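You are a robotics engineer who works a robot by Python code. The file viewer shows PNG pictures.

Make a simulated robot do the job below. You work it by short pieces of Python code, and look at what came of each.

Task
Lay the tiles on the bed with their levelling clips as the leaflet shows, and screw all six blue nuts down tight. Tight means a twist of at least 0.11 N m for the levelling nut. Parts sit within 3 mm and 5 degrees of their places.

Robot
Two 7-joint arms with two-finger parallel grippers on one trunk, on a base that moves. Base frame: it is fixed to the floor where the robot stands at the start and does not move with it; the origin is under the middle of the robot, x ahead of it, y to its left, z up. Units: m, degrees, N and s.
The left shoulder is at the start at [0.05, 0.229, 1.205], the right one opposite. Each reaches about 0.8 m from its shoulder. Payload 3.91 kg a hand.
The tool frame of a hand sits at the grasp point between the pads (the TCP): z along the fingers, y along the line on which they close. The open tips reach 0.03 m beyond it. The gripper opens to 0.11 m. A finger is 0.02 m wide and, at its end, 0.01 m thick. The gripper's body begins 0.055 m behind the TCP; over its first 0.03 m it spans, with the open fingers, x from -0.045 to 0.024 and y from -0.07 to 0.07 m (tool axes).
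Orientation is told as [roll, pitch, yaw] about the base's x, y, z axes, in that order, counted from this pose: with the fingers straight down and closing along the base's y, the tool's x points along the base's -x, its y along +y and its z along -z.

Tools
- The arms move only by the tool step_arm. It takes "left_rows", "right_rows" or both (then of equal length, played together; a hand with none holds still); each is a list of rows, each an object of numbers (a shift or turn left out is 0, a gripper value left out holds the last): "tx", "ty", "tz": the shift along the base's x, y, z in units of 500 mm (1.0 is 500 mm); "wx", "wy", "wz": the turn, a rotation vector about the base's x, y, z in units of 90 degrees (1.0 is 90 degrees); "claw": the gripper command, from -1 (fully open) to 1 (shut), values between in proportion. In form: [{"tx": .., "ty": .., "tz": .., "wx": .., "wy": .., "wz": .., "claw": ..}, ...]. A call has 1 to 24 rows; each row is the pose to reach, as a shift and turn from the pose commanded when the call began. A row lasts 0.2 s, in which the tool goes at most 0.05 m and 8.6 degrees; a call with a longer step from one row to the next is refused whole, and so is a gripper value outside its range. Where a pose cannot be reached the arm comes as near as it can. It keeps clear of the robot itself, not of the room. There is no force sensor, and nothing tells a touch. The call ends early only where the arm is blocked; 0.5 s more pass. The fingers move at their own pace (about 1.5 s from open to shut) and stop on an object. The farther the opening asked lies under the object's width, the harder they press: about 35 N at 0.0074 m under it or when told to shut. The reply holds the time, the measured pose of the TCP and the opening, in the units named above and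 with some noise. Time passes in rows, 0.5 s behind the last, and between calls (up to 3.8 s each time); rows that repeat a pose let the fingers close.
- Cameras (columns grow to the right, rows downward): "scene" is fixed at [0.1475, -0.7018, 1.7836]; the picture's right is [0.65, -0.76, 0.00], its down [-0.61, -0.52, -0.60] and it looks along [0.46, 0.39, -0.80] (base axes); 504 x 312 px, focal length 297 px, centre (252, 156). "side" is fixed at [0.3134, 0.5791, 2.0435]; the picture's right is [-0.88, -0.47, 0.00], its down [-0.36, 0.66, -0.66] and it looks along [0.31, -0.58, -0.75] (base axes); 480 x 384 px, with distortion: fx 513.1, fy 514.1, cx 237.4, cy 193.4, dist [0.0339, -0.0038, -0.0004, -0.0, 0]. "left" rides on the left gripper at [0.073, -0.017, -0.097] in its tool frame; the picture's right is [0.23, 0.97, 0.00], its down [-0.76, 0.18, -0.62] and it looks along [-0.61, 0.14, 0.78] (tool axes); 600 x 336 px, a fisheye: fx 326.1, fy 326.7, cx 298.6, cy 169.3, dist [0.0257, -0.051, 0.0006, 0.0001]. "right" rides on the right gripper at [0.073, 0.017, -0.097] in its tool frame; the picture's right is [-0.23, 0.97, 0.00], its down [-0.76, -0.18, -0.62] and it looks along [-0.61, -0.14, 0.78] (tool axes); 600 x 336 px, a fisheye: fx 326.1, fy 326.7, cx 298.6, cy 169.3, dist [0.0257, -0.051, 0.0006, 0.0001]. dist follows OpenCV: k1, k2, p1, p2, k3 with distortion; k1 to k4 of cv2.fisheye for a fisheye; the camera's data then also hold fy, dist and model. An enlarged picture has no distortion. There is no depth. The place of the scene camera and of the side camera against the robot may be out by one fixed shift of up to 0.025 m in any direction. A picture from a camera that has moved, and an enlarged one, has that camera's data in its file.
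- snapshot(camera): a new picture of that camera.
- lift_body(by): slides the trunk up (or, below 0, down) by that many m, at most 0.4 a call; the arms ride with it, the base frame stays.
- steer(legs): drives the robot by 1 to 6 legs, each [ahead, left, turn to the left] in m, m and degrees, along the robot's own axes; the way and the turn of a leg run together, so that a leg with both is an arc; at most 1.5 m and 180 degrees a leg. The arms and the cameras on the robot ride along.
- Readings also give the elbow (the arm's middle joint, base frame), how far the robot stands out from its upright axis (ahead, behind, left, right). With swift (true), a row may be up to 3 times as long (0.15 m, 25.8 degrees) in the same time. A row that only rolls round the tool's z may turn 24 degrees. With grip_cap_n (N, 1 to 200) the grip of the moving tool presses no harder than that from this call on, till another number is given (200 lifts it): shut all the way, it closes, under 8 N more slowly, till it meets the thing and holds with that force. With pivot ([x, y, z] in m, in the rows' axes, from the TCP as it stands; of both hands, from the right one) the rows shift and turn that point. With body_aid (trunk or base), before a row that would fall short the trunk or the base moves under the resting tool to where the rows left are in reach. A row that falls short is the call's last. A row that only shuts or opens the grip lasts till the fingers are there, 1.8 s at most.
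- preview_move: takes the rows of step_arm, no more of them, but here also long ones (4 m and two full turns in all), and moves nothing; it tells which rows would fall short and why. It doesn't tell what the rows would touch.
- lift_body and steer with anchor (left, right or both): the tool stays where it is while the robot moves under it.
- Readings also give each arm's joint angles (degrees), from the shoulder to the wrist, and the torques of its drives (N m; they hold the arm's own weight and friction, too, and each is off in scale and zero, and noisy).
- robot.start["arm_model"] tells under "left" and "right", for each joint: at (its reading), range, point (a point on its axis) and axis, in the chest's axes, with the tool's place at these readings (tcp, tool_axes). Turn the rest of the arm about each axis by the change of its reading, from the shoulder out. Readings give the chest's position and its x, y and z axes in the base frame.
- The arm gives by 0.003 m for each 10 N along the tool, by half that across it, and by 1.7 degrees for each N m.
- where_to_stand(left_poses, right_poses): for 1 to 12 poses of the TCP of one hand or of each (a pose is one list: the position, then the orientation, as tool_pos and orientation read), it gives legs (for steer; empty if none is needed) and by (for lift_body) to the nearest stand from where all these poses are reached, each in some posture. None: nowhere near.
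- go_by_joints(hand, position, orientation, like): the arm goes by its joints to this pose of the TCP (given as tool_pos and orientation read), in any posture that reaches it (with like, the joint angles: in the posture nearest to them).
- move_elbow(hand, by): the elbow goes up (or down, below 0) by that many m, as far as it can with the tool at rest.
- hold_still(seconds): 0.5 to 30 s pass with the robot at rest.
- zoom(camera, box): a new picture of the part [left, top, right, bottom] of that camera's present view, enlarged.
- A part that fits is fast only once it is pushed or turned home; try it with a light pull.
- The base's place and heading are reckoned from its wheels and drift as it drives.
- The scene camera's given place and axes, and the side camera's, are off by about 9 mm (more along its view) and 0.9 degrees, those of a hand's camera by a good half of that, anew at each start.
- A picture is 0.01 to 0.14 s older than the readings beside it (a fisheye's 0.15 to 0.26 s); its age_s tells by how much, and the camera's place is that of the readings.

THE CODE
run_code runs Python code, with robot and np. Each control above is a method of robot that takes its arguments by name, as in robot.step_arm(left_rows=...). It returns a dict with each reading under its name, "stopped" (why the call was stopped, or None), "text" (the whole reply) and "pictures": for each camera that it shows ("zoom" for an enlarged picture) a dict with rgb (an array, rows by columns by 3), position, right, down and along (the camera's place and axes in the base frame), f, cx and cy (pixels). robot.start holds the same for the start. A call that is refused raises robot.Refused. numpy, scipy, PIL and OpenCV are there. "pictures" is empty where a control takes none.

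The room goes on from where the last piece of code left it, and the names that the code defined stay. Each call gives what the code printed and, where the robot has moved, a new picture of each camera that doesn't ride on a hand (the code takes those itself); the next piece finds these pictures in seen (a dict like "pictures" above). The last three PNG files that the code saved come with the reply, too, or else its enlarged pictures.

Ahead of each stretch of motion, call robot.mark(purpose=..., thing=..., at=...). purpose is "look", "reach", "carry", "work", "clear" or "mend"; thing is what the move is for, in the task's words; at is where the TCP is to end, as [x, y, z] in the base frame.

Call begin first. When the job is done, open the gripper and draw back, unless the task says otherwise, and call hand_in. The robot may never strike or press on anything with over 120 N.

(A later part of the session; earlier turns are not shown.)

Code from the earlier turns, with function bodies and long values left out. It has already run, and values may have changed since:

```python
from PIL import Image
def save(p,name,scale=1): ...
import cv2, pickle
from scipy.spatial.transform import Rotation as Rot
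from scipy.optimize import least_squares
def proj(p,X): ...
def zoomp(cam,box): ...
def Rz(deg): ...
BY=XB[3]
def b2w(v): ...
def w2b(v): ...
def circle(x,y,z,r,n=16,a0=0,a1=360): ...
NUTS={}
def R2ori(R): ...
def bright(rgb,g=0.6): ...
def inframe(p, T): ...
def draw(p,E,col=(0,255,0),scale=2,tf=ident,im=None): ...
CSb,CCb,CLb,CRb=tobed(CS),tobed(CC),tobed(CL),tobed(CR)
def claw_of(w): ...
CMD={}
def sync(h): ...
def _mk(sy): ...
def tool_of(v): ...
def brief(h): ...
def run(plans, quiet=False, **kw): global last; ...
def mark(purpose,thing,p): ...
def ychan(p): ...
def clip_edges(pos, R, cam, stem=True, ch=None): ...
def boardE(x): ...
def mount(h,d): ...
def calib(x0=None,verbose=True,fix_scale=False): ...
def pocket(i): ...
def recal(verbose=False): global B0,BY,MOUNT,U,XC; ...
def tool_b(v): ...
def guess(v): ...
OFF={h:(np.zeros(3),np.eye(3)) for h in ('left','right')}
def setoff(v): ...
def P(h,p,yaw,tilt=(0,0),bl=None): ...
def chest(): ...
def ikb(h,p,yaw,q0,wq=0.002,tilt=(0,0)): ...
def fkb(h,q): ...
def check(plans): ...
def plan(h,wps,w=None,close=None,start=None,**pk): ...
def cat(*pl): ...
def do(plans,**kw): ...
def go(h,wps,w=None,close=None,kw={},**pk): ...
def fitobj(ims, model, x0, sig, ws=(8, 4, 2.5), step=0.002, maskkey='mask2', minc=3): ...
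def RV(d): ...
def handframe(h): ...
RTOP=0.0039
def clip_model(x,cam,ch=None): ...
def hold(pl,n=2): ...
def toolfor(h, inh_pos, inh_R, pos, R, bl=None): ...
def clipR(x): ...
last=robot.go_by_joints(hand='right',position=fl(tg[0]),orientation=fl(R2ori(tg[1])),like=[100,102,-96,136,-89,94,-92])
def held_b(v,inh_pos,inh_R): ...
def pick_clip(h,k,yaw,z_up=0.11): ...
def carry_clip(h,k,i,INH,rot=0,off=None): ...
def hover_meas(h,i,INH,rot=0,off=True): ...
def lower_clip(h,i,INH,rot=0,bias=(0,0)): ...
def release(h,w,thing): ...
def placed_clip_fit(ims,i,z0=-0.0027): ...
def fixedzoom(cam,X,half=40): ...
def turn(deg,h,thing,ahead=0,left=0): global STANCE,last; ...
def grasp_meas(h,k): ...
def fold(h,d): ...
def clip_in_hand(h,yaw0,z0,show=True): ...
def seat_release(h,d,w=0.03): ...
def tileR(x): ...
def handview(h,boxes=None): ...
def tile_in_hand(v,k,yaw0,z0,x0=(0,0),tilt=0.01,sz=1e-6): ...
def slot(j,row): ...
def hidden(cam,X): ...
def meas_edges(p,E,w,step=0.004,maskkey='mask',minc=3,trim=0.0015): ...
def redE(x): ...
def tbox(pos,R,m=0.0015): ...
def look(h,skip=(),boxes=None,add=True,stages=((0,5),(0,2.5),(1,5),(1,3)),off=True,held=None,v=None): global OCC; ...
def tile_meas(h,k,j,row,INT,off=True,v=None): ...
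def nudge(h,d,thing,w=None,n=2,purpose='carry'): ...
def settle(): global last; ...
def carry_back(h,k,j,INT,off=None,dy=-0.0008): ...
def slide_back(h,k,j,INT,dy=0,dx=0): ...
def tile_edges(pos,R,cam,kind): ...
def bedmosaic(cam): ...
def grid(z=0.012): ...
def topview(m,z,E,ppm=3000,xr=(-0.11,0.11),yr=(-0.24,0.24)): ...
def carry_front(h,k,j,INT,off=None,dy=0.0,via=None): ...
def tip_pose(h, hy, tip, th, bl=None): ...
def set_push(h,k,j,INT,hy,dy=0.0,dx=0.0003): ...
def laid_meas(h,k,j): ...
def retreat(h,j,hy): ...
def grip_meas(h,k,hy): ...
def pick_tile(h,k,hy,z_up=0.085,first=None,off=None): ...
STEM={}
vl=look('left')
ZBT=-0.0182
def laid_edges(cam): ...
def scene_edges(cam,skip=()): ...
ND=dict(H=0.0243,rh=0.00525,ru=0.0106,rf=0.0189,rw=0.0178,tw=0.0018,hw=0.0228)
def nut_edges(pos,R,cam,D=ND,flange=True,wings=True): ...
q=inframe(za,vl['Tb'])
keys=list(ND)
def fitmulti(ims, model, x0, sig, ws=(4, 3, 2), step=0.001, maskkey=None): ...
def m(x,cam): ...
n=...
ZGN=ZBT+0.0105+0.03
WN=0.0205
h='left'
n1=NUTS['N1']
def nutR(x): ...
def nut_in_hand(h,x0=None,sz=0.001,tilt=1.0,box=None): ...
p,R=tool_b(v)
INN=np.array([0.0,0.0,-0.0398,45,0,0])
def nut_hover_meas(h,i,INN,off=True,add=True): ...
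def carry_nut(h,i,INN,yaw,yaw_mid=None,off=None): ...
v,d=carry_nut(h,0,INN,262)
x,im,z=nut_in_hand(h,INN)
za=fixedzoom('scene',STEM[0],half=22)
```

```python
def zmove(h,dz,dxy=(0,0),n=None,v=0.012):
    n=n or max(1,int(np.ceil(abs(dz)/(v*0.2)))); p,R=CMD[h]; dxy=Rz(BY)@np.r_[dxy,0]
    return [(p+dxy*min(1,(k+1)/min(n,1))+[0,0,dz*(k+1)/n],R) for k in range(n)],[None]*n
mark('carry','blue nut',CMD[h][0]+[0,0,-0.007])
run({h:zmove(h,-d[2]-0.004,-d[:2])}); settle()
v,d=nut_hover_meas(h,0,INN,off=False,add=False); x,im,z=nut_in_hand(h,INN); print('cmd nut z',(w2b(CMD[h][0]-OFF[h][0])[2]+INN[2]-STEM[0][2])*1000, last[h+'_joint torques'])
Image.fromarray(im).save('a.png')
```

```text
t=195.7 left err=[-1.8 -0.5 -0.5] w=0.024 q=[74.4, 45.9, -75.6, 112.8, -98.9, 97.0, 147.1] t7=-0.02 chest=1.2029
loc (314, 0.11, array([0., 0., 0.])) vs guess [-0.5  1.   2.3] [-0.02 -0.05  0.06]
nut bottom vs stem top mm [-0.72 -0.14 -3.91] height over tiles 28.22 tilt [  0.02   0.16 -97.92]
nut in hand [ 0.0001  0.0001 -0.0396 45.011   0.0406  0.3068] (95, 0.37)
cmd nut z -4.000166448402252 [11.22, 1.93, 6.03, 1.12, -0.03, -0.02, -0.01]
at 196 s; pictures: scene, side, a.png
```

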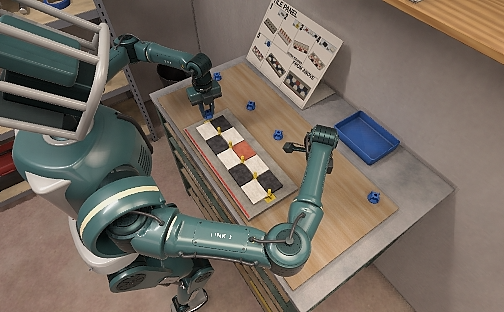

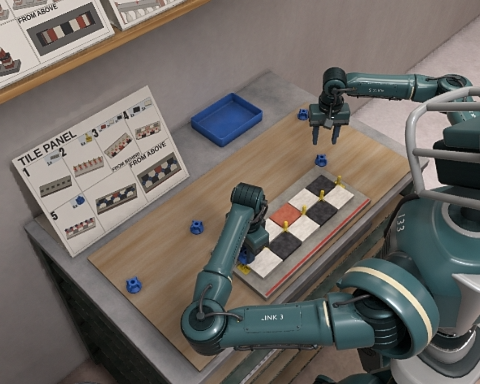

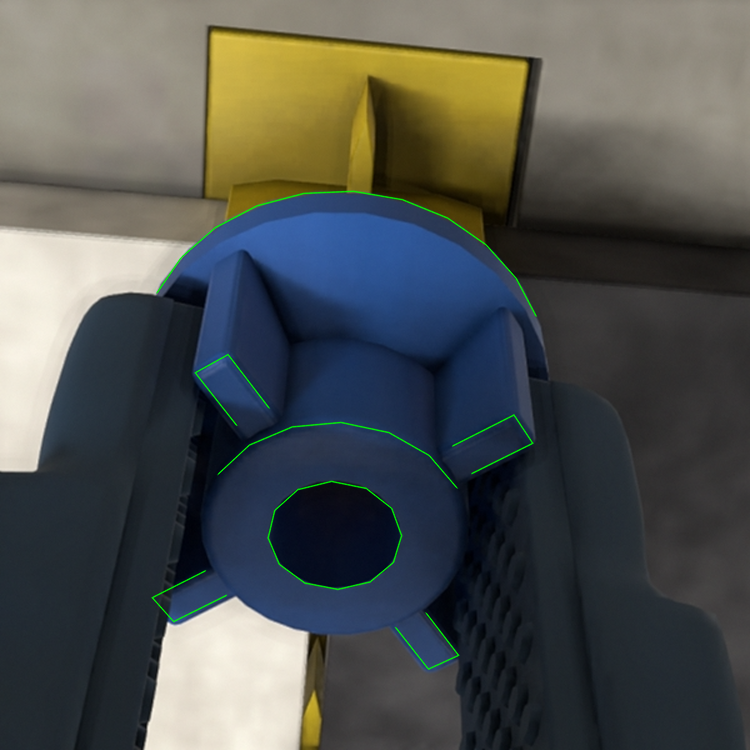

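```python
def cmd_nut(h,i): return (w2b(CMD[h][0]-OFF[h][0])[2]+INN[2]-STEM[i][2])
for k in range(6):
    mark('carry','blue nut',CMD[h][0]+[0,0,-0.004])
    run({h:zmove(h,-0.004,-0.7*d[:2])},quiet=True); settle()
    v,d=nut_hover_meas(h,0,INN,off=False,add=False); x,im,z=nut_in_hand(h,INN); print('cmd',cmd_nut(h,0)*1000,last[h+'_width'],last[h+'_joint torques'])
    if d[2]+x[2]-INN[2]-cmd_nut(h,0)>0.0009: break
Image.fromarray(im).save('a.png')
za=fixedzoom('scene',STEM[0]-[0,0,0.01],half=22); save(za,'b.png',2.4)
```

```text
loc (313, 0.11, array([0., 0., 0.])) vs guess [-0.5  1.2  0.7] [ 0.03  0.01 -0.  ]
nut bottom vs stem top mm [ 0.66  0.29 -8.77] height over tiles 23.36 tilt [  0.01   0.16 -97.92]
nut in hand [ 0.0001  0.0001 -0.0397 45.0337  0.0807  0.3502] (94, 0.38)
cmd -8.000166448402256 0.024 [11.22, 1.99, 6.19, 0.57, -0.06, -0.04, -0.02]
loc (310, 0.12, array([0., 0., 0.])) vs guess [-1.   1.7  0.8] [-0.01 -0.03  0.08]
nut bottom vs stem top mm [  0.19  -0.39 -12.2 ] height over tiles 19.93 tilt [  0.01   0.17 -97.92]
nut in hand [ 0.0001  0.0001 -0.0397 45.0315  0.0751  0.3673] (94, 0.39)
cmd -12.00016644840226 0.024 [11.22, 2.05, 6.33, 0.78, -0.08, -0.04, -0.08]
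loc (307, 0.11, array([0., 0., 0.])) vs guess [-1.6  1.1  0.9] [ 0.06 -0.01  0.11]
nut bottom vs stem top mm [ -0.52   0.2  -15.98] height over tiles 16.15 tilt [  0.03   0.17 -97.91]
nut in hand [ 0.0001  0.0001 -0.0397 45.026   0.0768  0.3615] (95, 0.39)
cmd -16.00016644840226 0.024 [10.77, 0.99, 6.1, 0.89, -0.05, 0.02, -0.04]
loc (302, 0.12, array([0., 0., 0.])) vs guess [-0.3  1.6  1.6] [0.02 0.05 0.02]
nut bottom vs stem top mm [  0.36  -0.31 -20.56] height over tiles 11.57 tilt [  0.03   0.16 -97.91]
nut in hand [ 0.0001  0.0001 -0.0397 45.0243  0.0441  0.433 ] (87, 0.39)
cmd -20.000166448402265 0.024 [10.95, 1.3, 5.55, 0.54, -0.05, -0.04, -0.07]
loc (294, 0.13, array([0., 0., 0.])) vs guess [0.6 1.7 1.1] [ 0.05 -0.01 -0.03]
nut bottom vs stem top mm [ -0.03  -0.2  -24.34] height over tiles 7.79 tilt [  0.02   0.17 -97.91]
nut in hand [ 0.0001  0.0001 -0.0397 45.0383  0.1033  0.3184] (94, 0.37)
cmd -24.00016644840227 0.024 [11.13, 1.32, 6.07, 0.35, -0.04, -0.04, -0.1]
loc (294, 0.13, array([0., 0., 0.])) vs guess [0.8 1.1 0.1] [ 0.05 -0.12  0.04]
nut bottom vs stem top mm [ -0.05  -0.1  -26.5 ] height over tiles 5.63 tilt [  0.08   0.19 -97.9 ]
nut in hand [-0.0004 -0.     -0.038  45.2567  0.3109 -0.9991] (87, 0.43)
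cmd -28.000166448402272 0.024 [9.68, 1.89, 5.2, 1.17, -0.02, -0.12, -0.03]
at 204 s; pictures: scene, side, a.png, b.png
```

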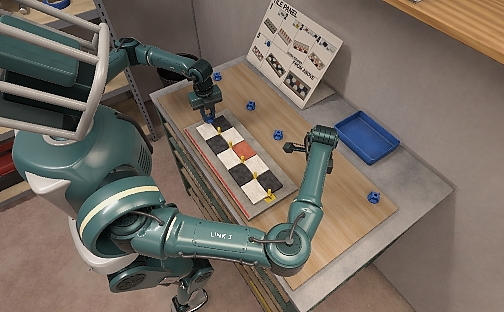

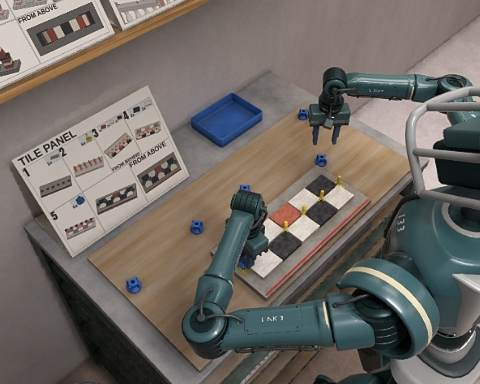

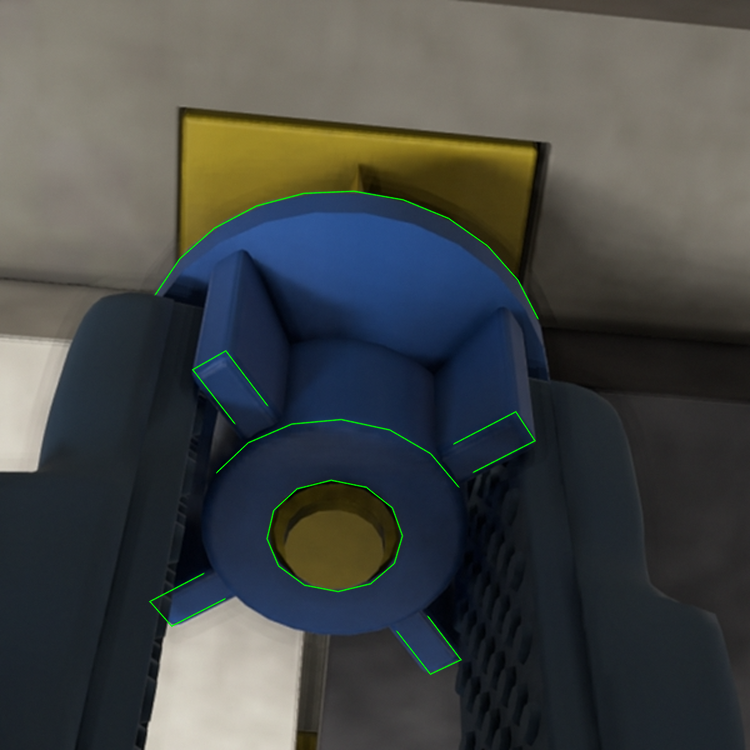

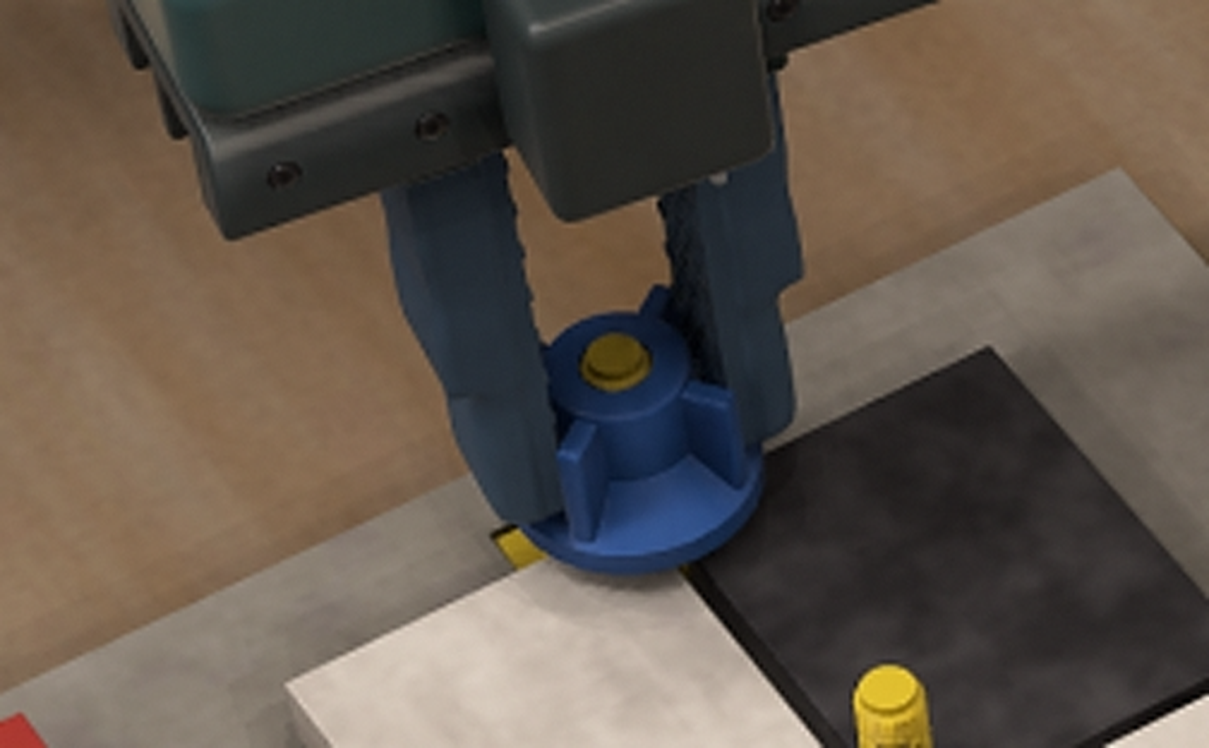

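```python
def roll(h,segs,quiet=False,**kw):
    # segs: list of (angle deg (+ = clockwise from above), dz, width or None, rows[, dxy in bed axes])
    global last
    p0,R0_=CMD[h]; ax=R0_[:,2]; rows=[]; a=0; t=np.zeros(3)
    for sg in segs:
        ang,dz,w,n=sg[:4]; dv=np.r_[0,0,dz]+(Rz(BY)@np.r_[sg[4],0] if len(sg)>4 else 0)
        for k in range(1,n+1):
            tt=(t+dv*k/n)/0.5; ww=ax*(a+ang*k/n)/90
            row=dict(tx=float(tt[0]),ty=float(tt[1]),tz=float(tt[2]),wx=float(ww[0]),wy=float(ww[1]),wz=float(ww[2]))
            if w is not None: row['claw']=claw_of(w)
            rows.append(row)
        a+=ang; t=t+dv
    last=robot.step_arm(**{h+'_rows':rows},**kw)
    CMD[h]=(p0+t,Rot.from_rotvec(ax*np.radians(a)).as_matrix()@R0_)
    if last['stopped'] or 'short' in last['text']: print(last['text']); raise RuntimeError('stopped')
    if not quiet: print(brief(h))
def nut_state(h,i,inh=True):
    v=look(h,off=False,add=False); p,R=held_b(v,INN[:3],nutR(INN)); d=p-STEM[i]
    print(f"  height over tiles {(p[2]-0.012)*1000:.2f} cmd {(cmd_nut(h,i)+STEM[i][2]-0.012)*1000:.2f} dxy {(d[:2]*1000).round(2)} yaw {R2ori(tool_b(v)[1]).round(2)} w {last[h+'_width']} torques {last[h+'_joint torques']}")
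    return v,d
mark('work','blue nut',CMD[h][0])
roll(h,[(120,-0.0005,None,5)]); settle()
v,d=nut_state(h,0)
z=zoomp(h,[225,55,365,195]); save(z,'a.png',1.25)
za=fixedzoom('scene',STEM[0]-[0,0,0.01],half=22); save(za,'b.png',2.4)
```

```text
t=205.8 left err=[-0.6 -0.8  1.2] w=0.024 q=[76.3, 46.4, -82.6, 112.0, -99.8, 91.3, 27.2] t7=-0.1 chest=1.2039
loc (338, 0.14, array([0., 0., 0.])) vs guess [ 0.7  0.1 -0.6] [-0.03  0.17  0.03]
  height over tiles 4.84 cmd 3.63 dxy [ 0.58 -0.77] yaw [ -0.15   0.04 142.2 ] w 0.024 torques [9.61, 1.58, 5.3, 0.08, -0.1, -0.3, -0.06]
at 206 s; pictures: scene, side, a.png, b.png
```

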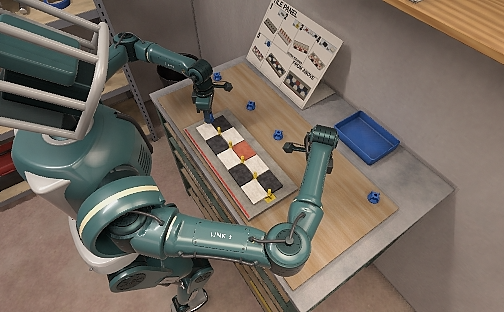

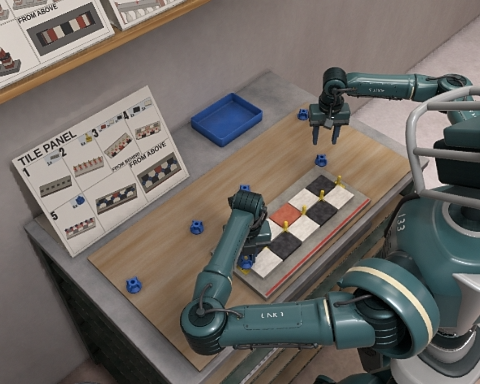

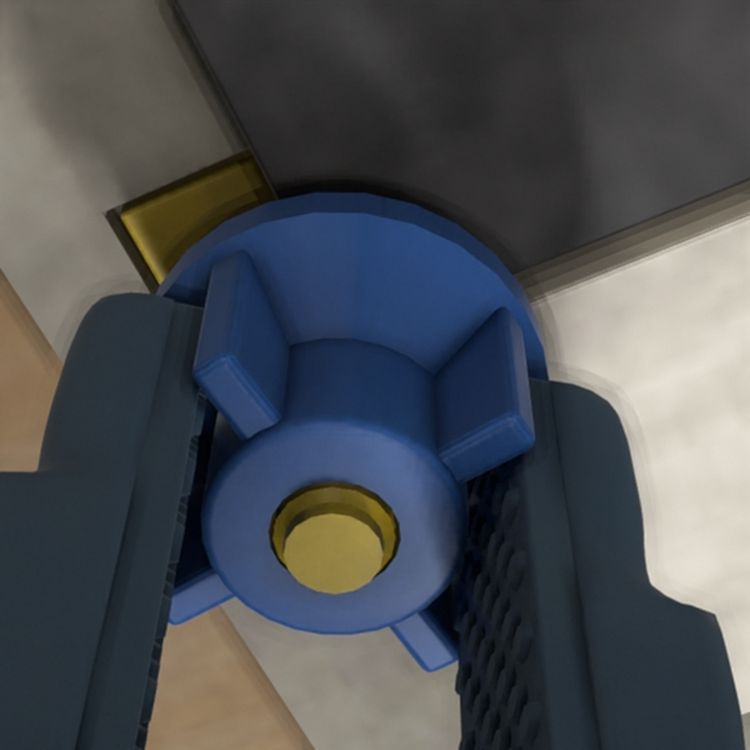

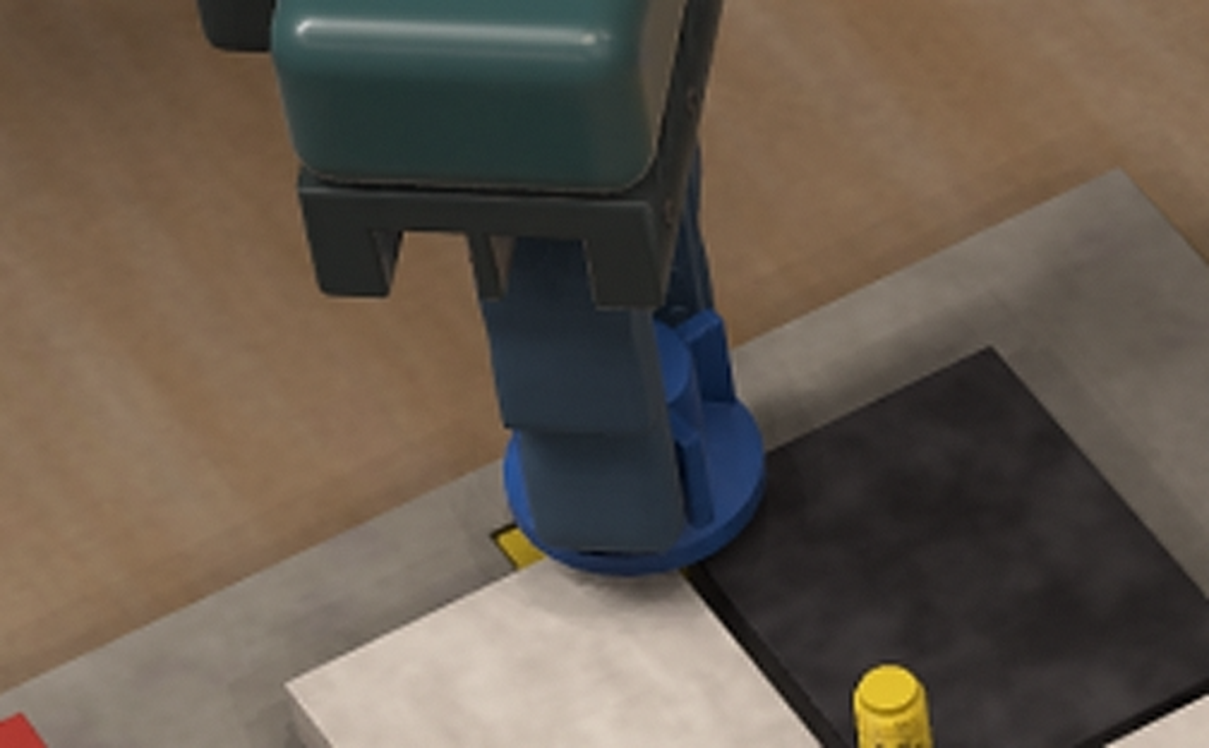

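```python
def stem_in_hand(h,z=None,z0=-0.0125):
    if z is None: z=zoomp(h,[255,115,345,205] if h=='right' else [245,115,335,205])
    z['f32']=z['rgb'].astype(np.float32); q=inframe(z,handframe(h))
    x,n=fitmulti([q],lambda x,cam:[(a,b,-1) for a,b in circle(x[0],x[1],x[2],x[3],n=12)],[0.0001,0.0001,z0,RTOP],[1e-5,0.001,0.003,0.0003],ws=(12,6,4))
    return x,n,draw(q,circle(x[0],x[1],x[2],x[3],n=12),scale=1.25)
x,n,im=stem_in_hand(h,z); print(x.round(5),n)
roll(h,[(180,-0.0011,None,8,-0.5*d[:2])]); settle()
v,d=nut_state(h,0)
x,n,im2=stem_in_hand(h,z0=x[2]+0.001); print(x.round(5),n)
Image.fromarray(np.hstack([im,im2])).save('a.png')
```

```text
[ 0.0001 -0.0001 -0.0126  0.004 ] (24, 0.19)
t=208.4 left err=[-0.2 -1.   0.8] w=0.0239 q=[82.1, 46.8, -89.8, 111.9, -97.0, 86.8, -152.6] t7=-0.09 chest=1.2042
loc (403, 0.15, array([0., 0., 0.])) vs guess [-0.   1.3 -0.1] [ 0.   -0.1  -0.02]
  height over tiles 4.29 cmd 2.53 dxy [-0.13 -0.18] yaw [ -0.01  -0.04 -37.95] w 0.0239 torques [10.1, 0.38, 4.79, -0.17, -0.12, -0.17, -0.08]
[ 0.0001  0.     -0.0117  0.004 ] (24, 0.27)
at 209 s; pictures: scene, side, a.png
```

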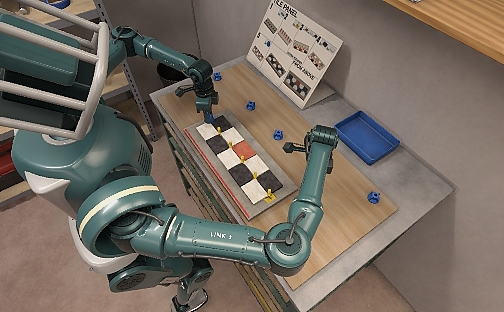

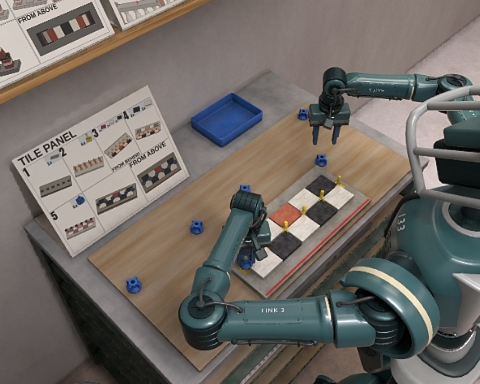

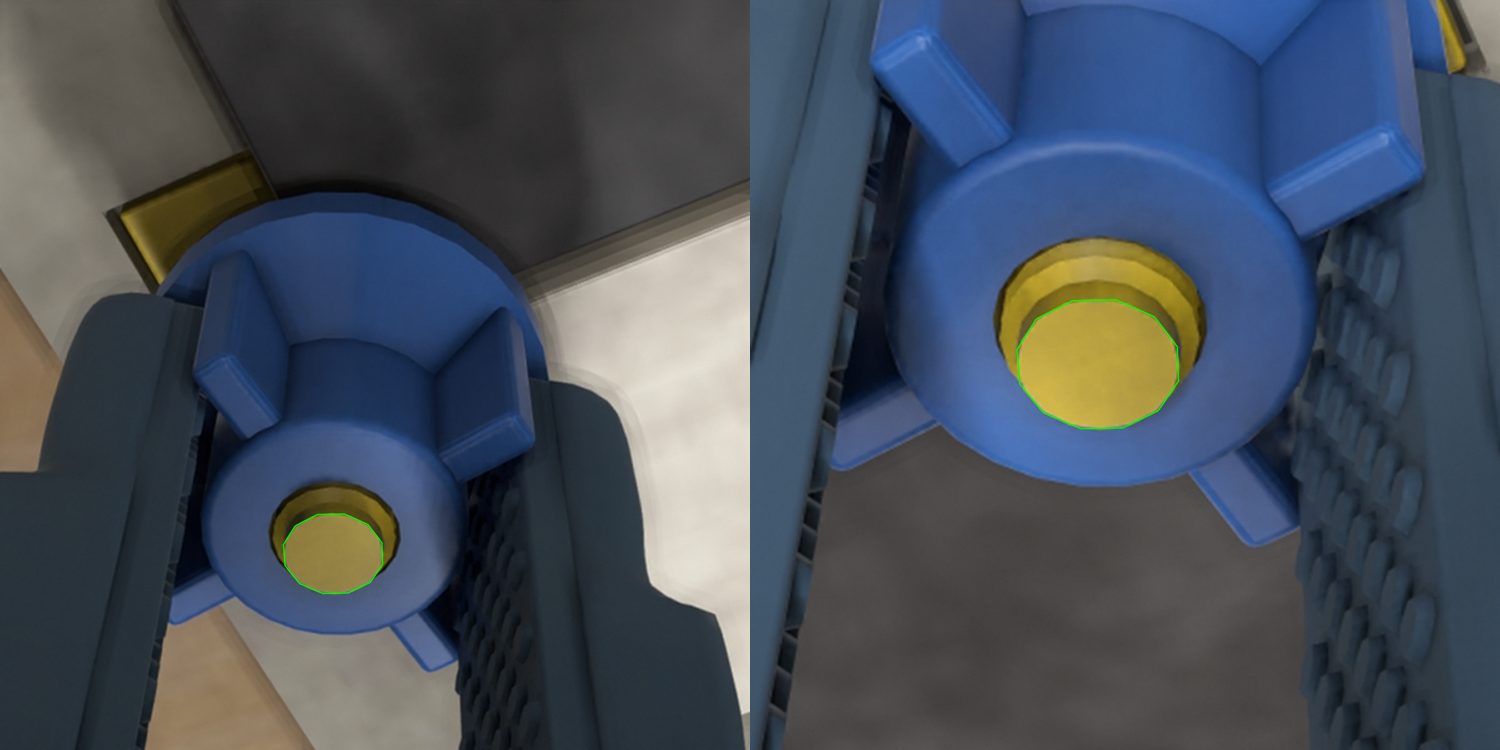

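```python
def profile(A):
    # eased steps that sum to A
    s=np.sign(A); A=abs(A)
    if A<=24: return [s*A]
    if A<=60: return [s*A*f for f in (0.36,0.38,0.26)]
    n=int(np.ceil((A-30)/24-1e-9)); return [s*x for x in [12]+[(A-30)/n]*n+[12,6]]
PITCHT=0.0015
def stroke_segs(A,dz,dxy=(0,0)): return [(a,dz*a/A,None,1,np.array(dxy)*a/A) for a in profile(A)]
def regrip(h,back=270,dz=0,dxy=(0,0)):
    segs=([(0,dz,None,1)] if abs(dz)>0.0008 else [])+[(0,0,0.042,1)]+stroke_segs(-back,dz if abs(dz)<=0.0008 else 0,dxy)+[(0,0,WN,1)]
    roll(h,segs,quiet=True)
def stroke(h,A,extra=0.0): roll(h,stroke_segs(A,-PITCHT*A/360-extra),quiet=True)
def both_meas(h,i):
    v,d=nut_state(h,i)
    z=zoomp(h,[235,55,375,195] if h=='right' else [225,55,365,195]); z['f32']=z['rgb'].astype(np.float32); q=inframe(z,handframe(h))
    def m(x,cam): return [e for k,e in enumerate(nut_edges(x[:3],Rz(x[3]),cam)) if k>=12]
    x,n=fitmulti([q],m,[0.0001,0.0001,INN[2],45],[1e-5,0.001,0.002,4],ws=(10,5,3))
    p,R=tool_b(v); hn=p[2]+x[2]-0.012
    s,n2,_=stem_in_hand(h,z,z0=x[2]+STEM[i][2]-0.012-hn)
    hs=STEM[i][2]-0.012-(s[2]-x[2])
    print(f"  nut in hand z {x[2]*1000:.2f} yaw {x[3]:.1f} {n}; gap by height {hn*1000:.2f}, by stem {hs*1000:.2f} {n2}")
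    return v,d,hn,hs,x,draw(q,m(x,q['position'])+circle(*s,n=12),scale=1.25)
v,d,hn,hs,x,im0=both_meas(h,0); ims=[im0]
mark('work','blue nut',CMD[h][0])
for k in range(2):
    regrip(h,dz=0.0015 if k==0 else 0); print(brief(h)); stroke(h,270); settle()
    v,d,hn,hs,x,im=both_meas(h,0); ims.append(im)
Image.fromarray(np.hstack(ims)).resize((1800,600)).save('a.png')
```

```text
loc (403, 0.15, array([0., 0., 0.])) vs guess [-0.   1.3 -0.1] [ 0.   -0.1  -0.02]
  height over tiles 4.29 cmd 2.53 dxy [-0.13 -0.18] yaw [ -0.01  -0.04 -37.95] w 0.0239 torques [10.1, 0.38, 4.79, -0.17, -0.12, -0.17, -0.08]
  nut in hand z -39.38 yaw 45.1 (91, 0.39); gap by height 4.71, by stem 4.49 (24, 0.15)
t=213.5 left err=[-1.4 -0.9 -0.8] w=0.0246 q=[73.3, 46.2, -78.8, 112.0, -101.0, 93.3, 116.6] t7=-0.14 chest=1.2021
loc (396, 0.13, array([0., 0., 0.])) vs guess [-1.3  0.6  1. ] [ 0.04 -0.07 -0.04]
  height over tiles 2.59 cmd 2.90 dxy [-0.56  0.53] yaw [ -0.22  -0.18 -38.03] w 0.0246 torques [10.95, 1.08, 6.02, 0.28, 0.02, 0.0, -0.03]
  nut in hand z -38.45 yaw 45.1 (92, 0.45); gap by height 3.94, by stem 3.41 (24, 0.16)
t=221.8 left err=[ 1.7 -0.4 -2.3] w=0.0246 q=[72.6, 46.2, -78.4, 111.8, -101.3, 93.3, 116.3] t7=-0.11 chest=1.2039
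loc (392, 0.14, array([0., 0., 0.])) vs guess [0.3 1.5 0.6] [-0.02 -0.08  0.01]
  height over tiles 1.37 cmd 1.78 dxy [ 0.02 -0.04] yaw [ -0.14  -0.22 -38.05] w 0.0244 torques [10.67, 1.27, 6.1, 0.41, 0.02, 0.1, -0.09]
  nut in hand z -38.03 yaw 45.1 (87, 0.43); gap by height 3.13, by stem 2.63 (24, 0.19)
at 225 s; pictures: scene, side, a.png
```

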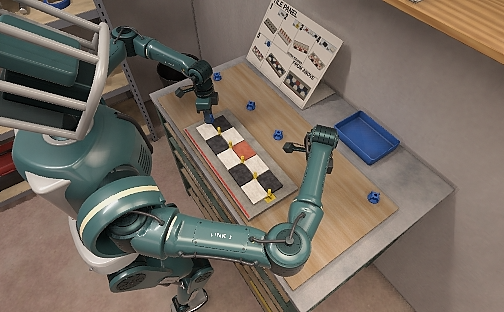

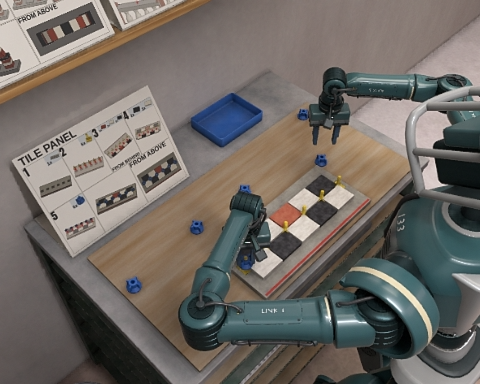

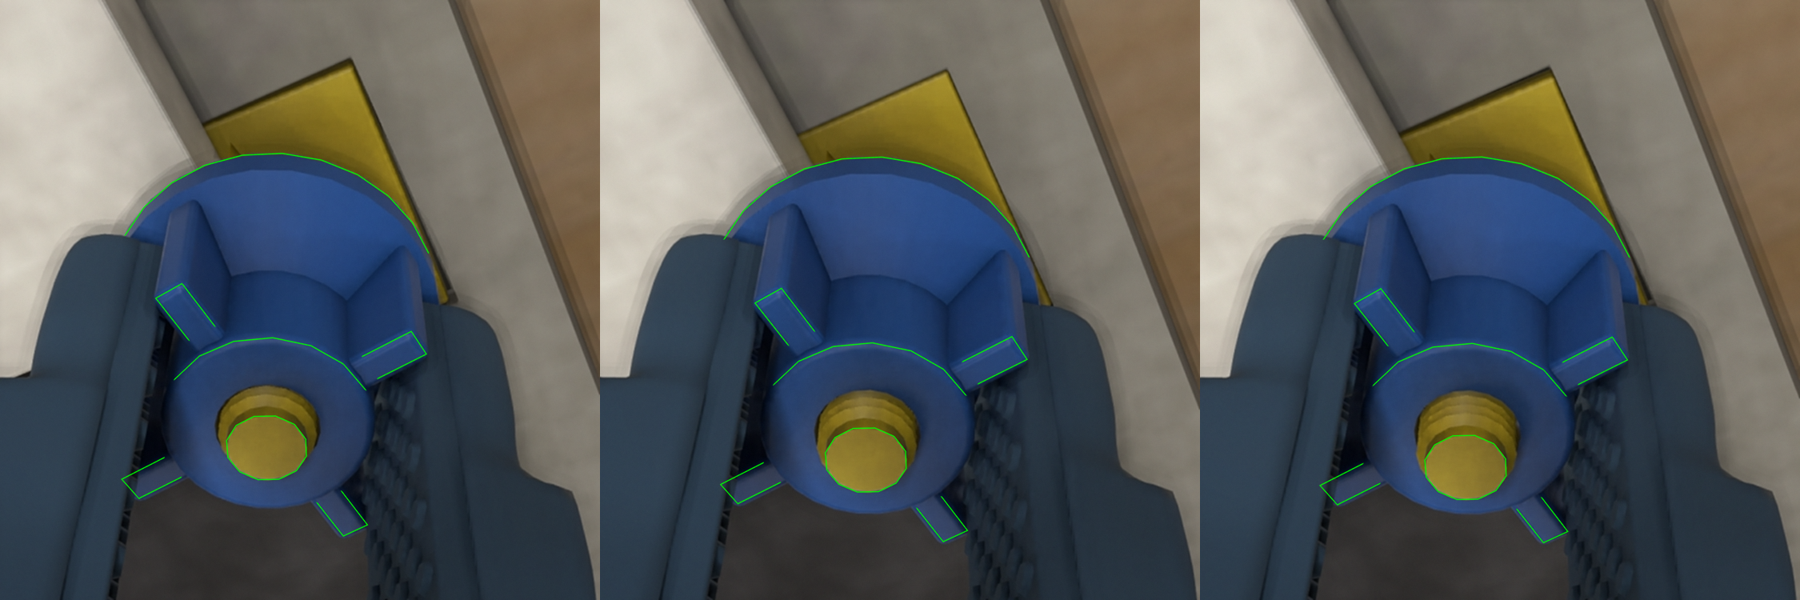

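```python
PITCHT=0.00122; ims=[]
def regrip(h,back=270,dz=0,dxy=(0,0),unload=0):
    segs=([(0,unload,None,1)] if unload else [])+[(0,0,0.042,1)]+stroke_segs(-back,dz,dxy)+[(0,0,WN,1)]
    roll(h,segs,quiet=True)
for k in range(2):
    regrip(h,dz=0.0015 if k==0 else 0); print(brief(h)); stroke(h,270); print(brief(h)); settle()
    v,d,hn,hs,x,im=both_meas(h,0); ims.append(im)
Image.fromarray(np.hstack(ims)).save('a.png')
za=fixedzoom('scene',STEM[0]-[0,0,0.02],half=18); save(za,'b.png',2.4)
```

```text
t=229.9 left err=[ 0.2 -1.3 -1. ] w=0.0245 q=[73.8, 46.3, -79.2, 111.9, -100.6, 93.2, 116.6] t7=-0.03 chest=1.2007
t=232.9 left err=[ 0.4 -0.5 -0.2] w=0.0244 q=[82.8, 47.0, -90.4, 112.1, -96.7, 86.4, -152.5] t7=-0.17 chest=1.201
loc (386, 0.12, array([0., 0., 0.])) vs guess [-1.2  1.3  0.6] [0.01 0.07 0.1 ]
  height over tiles 1.95 cmd 2.36 dxy [-0.34  0.17] yaw [ -0.1   -0.12 -37.81] w 0.0244 torques [10.74, 1.03, 5.98, 0.48, 0.1, 0.06, -0.09]
  nut in hand z -39.91 yaw 45.0 (92, 0.4); gap by height 1.84, by stem 1.40 (24, 0.13)
t=238.1 left err=[ 0.4 -0.5 -0.4] w=0.0247 q=[72.7, 46.2, -78.8, 111.9, -101.7, 93.1, 116.2] t7=-0.07 chest=1.2054
t=241.5 left err=[-0.8 -0.  -0.8] w=0.0246 q=[81.8, 46.9, -90.3, 112.1, -97.7, 86.2, -152.4] t7=-0.08 chest=1.2062
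loc (382, 0.15, array([0., 0., 0.])) vs guess [-1.7  1.   1.1] [-0.03 -0.04 -0.05]
  height over tiles 1.27 cmd 1.45 dxy [-0.7   0.07] yaw [  0.08  -0.14 -37.92] w 0.0246 torques [11.79, 1.21, 6.66, 0.69, 0.11, 0.02, -0.08]
  nut in hand z -40.07 yaw 45.1 (88, 0.35); gap by height 1.00, by stem 0.05 (24, 0.2)
at 242 s; pictures: scene, side, a.png, b.png
```

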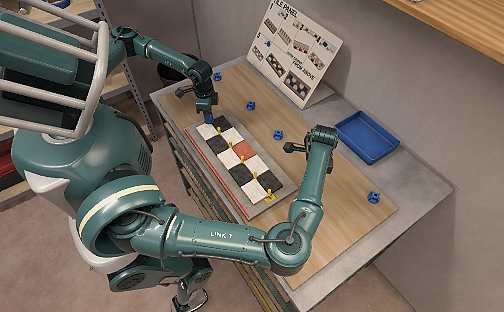

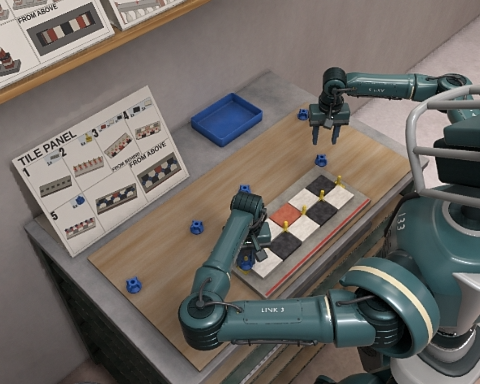

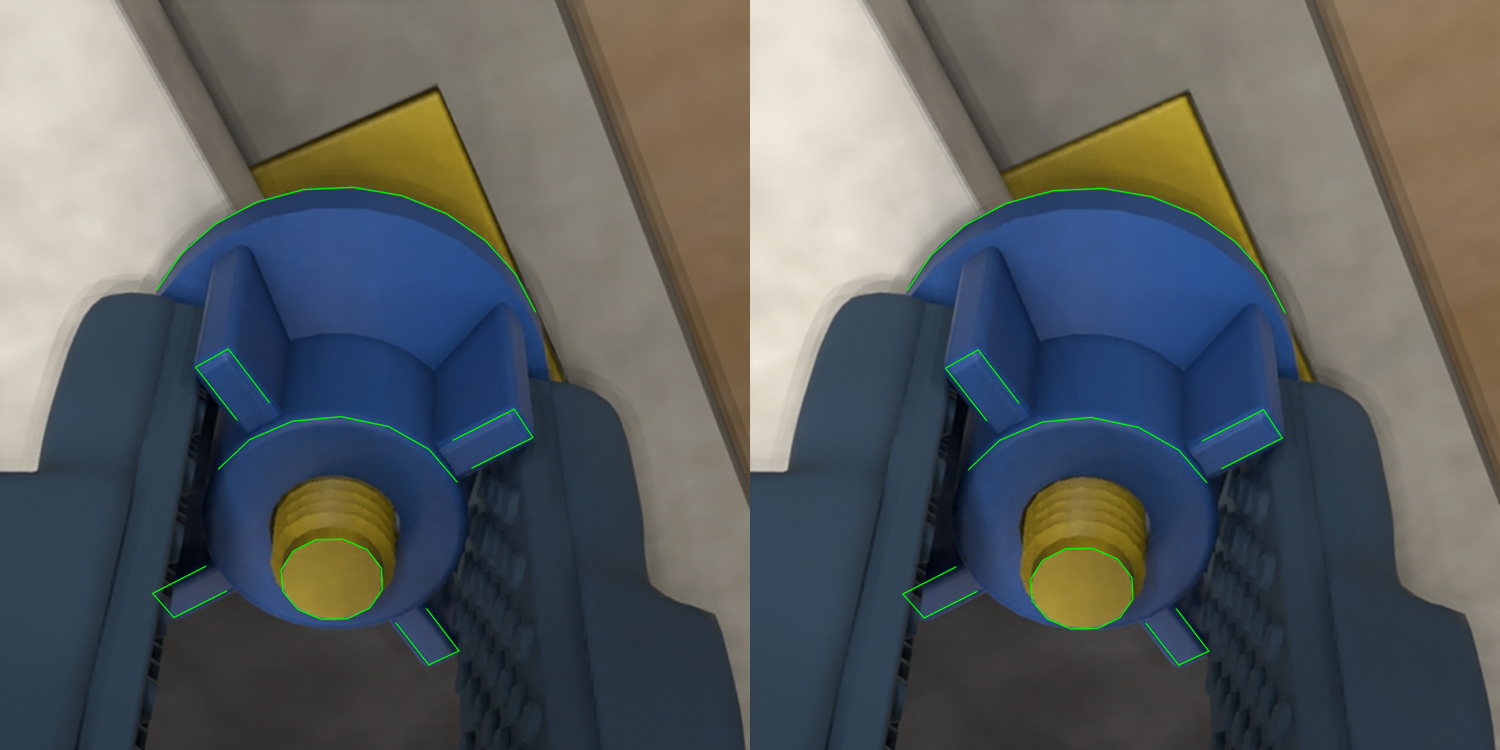

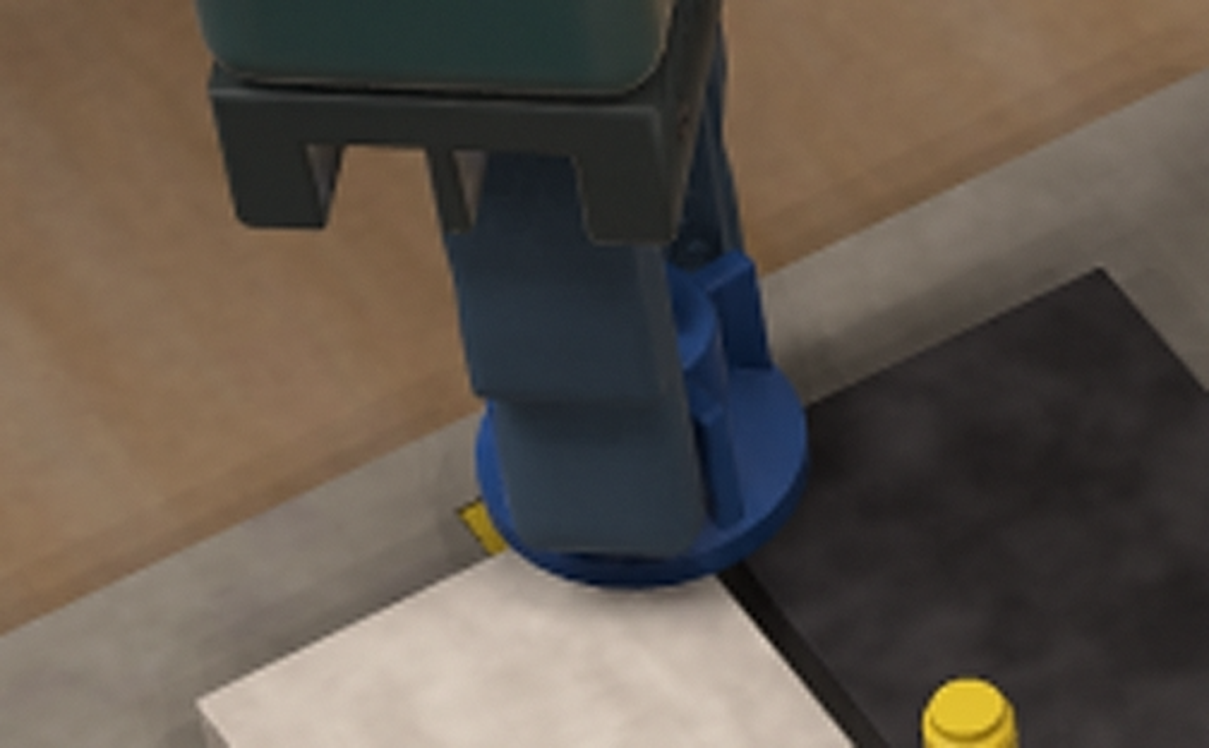

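```python
PITCHT=0.0015
regrip(h,dz=-0.0003); print(brief(h))
T7=[]; ang=0
for k in range(18):
    roll(h,[(7.5,-PITCHT*7.5/360,None,1),(7.5,-PITCHT*7.5/360,None,1)],quiet=True); ang+=15
    t7=last[h+'_joint torques'][6]; T7.append((ang,t7)); print(ang,last['time_s'],last[h+'_joint torques'],last[h+'_joint angles'][6],last[h+'_width'])
    if abs(t7+0.08)>0.12: break
settle(); print(brief(h))
v,d,hn,hs,x,im=both_meas(h,0); Image.fromarray(im).save('a.png')
```

```text
t=246.8 left err=[-0.5  0.5 -0. ] w=0.0246 q=[73.2, 46.3, -79.1, 112.0, -101.2, 92.9, 116.4] t7=-0.06 chest=1.2034
15 247.6 [10.27, 2.44, 5.68, 1.34, 0.05, 0.24, -0.16] 101.4 0.0246
30 248.3 [9.98, 2.35, 5.23, 1.47, 0.13, 0.39, -0.13] 86.4 0.0246
45 249.0 [10.15, 2.17, 6.05, 1.44, 0.28, 0.26, -0.1] 71.5 0.0246
60 249.8 [10.7, 2.1, 5.14, 1.47, 0.32, 0.39, -0.09] 57.1 0.0246
75 250.5 [10.65, 2.18, 5.12, 1.65, 0.44, 0.45, -0.24] 42.4 0.0245
t=251.1 left err=[-0.8 -0.5  0.7] w=0.0245 q=[76.6, 46.9, -83.1, 112.5, -99.8, 90.7, 42.3] t7=-0.27 chest=1.2014
loc (441, 0.16, array([0., 0., 0.])) vs guess [ 0.5 -0.   0.8] [-0.07 -0.03  0.09]
  height over tiles 1.71 cmd 0.84 dxy [0.24 0.27] yaw [ -0.14   0.27 157.24] w 0.0245 torques [10.21, 2.18, 5.03, 1.68, 0.41, 0.55, -0.27]
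  nut in hand z -41.21 yaw 45.2 (95, 0.4); gap by height 0.29, by stem -0.14 (21, 0.22)
at 251 s; pictures: scene, side, a.png
```

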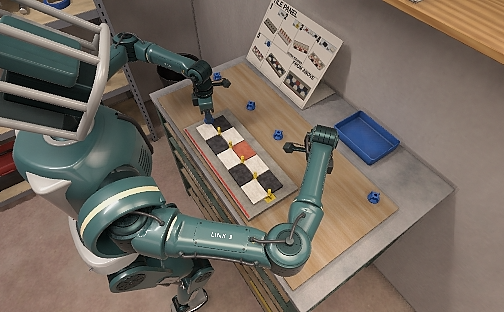

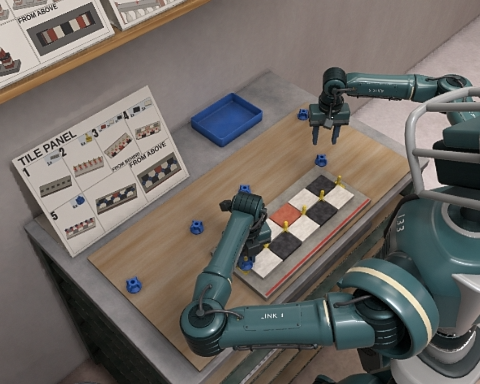

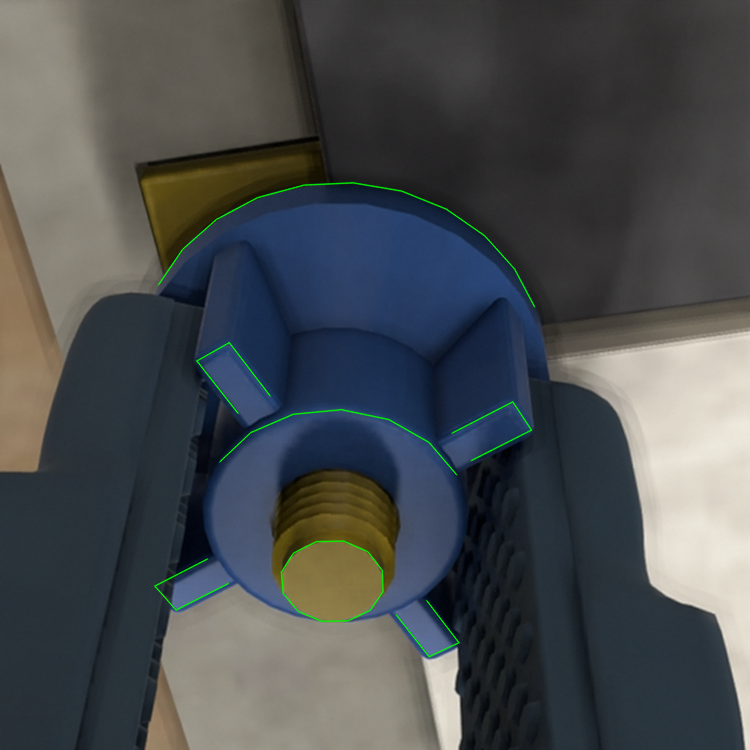

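```python
roll(h,[(6,0,None,2)]); 
ts=[]
for k in range(3): 
    last=robot.hold_still(seconds=0.5); ts.append(last[h+'_joint torques'][6])
print(ts,last[h+'_joint angles'],last[h+'_width'])
v,d,hn,hs,x,im=both_meas(h,0); Image.fromarray(im).save('a.png')
```

```text
t=251.8 left err=[-0.8 -0.6  0.7] w=0.0245 q=[76.8, 46.8, -83.3, 112.3, -99.8, 90.7, 36.3] t7=-0.32 chest=1.2014
[-0.33, -0.23, -0.2] [76.8, 46.8, -83.3, 112.3, -99.7, 90.7, 36.0] 0.0245
loc (402, 0.13, array([0., 0., 0.])) vs guess [ 2.4 -0.   0.2] [-0.05  0.01 -0.05]
  height over tiles 1.64 cmd 0.84 dxy [0.32 0.21] yaw [ -0.16   0.17 151.04] w 0.0245 torques [9.37, 1.73, 4.73, 0.74, 0.42, 0.52, -0.2]
  nut in hand z -41.22 yaw 45.2 (97, 0.41); gap by height 0.22, by stem -0.18 (22, 0.24)
at 253 s; pictures: scene, side, a.png
```

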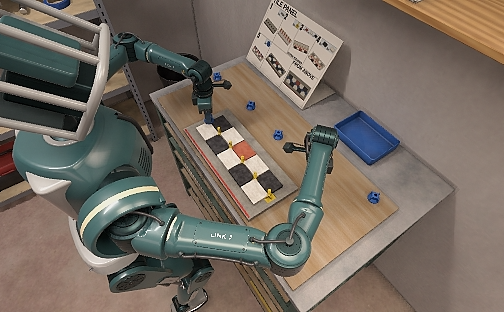

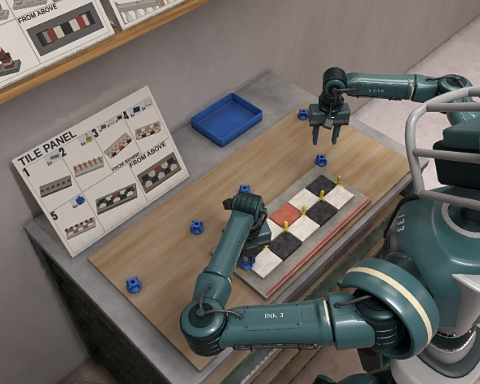

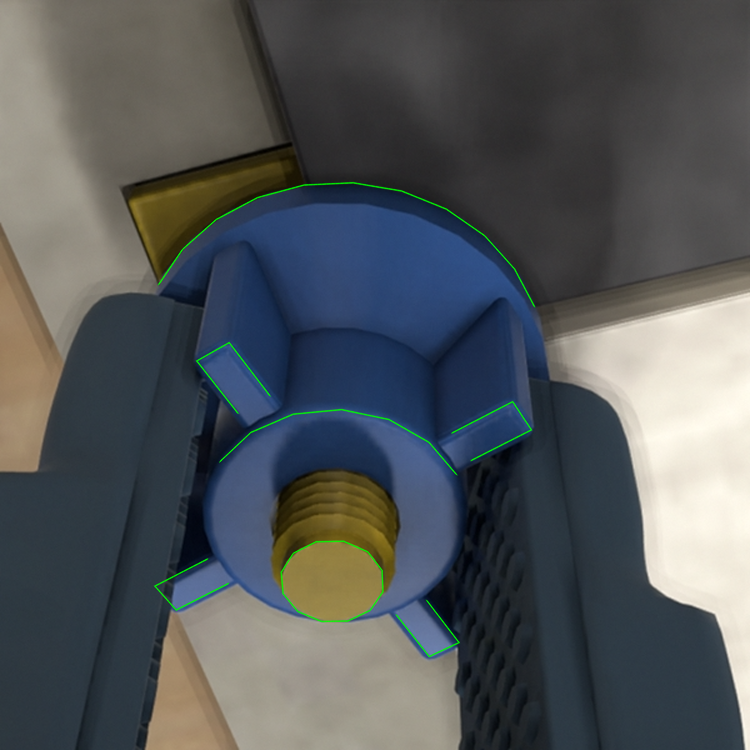

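```python
def t7(h): return last[h+'_joint torques'][6]
for k in range(3):
    roll(h,[(8,0,None,2)],quiet=True); ang+=8; a=t7(h); last=robot.hold_still(seconds=0.5); b=t7(h)
    print(ang+6,a,b,last[h+'_joint torques'],last[h+'_joint angles'][6],last[h+'_width'])
    if (a+b)/2<-0.38: break
v,d,hn,hs,x,im=both_meas(h,0); Image.fromarray(im).save('a.png')
za=fixedzoom('scene',slot(0,1)*[0,1,0]+[0,0.01,0.012],half=30); save(za,'b.png',2.4)
```

```text
89 -0.4 -0.29 [10.39, 0.86, 5.64, 1.29, 0.04, 0.26, -0.29] 28.6 0.0245
97 -0.38 -0.35 [10.51, 1.57, 5.44, 1.28, 0.27, 0.39, -0.35] 20.3 0.0245
105 -0.57 -0.48 [9.97, 0.71, 5.37, 2.17, 0.52, 0.2, -0.48] 13.0 0.0245
loc (257, 0.18, array([0.    , 0.0001, 0.    ])) vs guess [ 0.6  0.3 -0.1] [-0.05  0.03  0.07]
  height over tiles 1.96 cmd 0.84 dxy [ 1.14 -0.48] yaw [ -0.37   0.32 127.95] w 0.0245 torques [9.97, 0.71, 5.37, 2.17, 0.52, 0.2, -0.48]
  nut in hand z -41.20 yaw 45.6 (93, 0.44); gap by height 0.55, by stem -0.09 (24, 0.19)
at 257 s; pictures: scene, side, a.png, b.png
```

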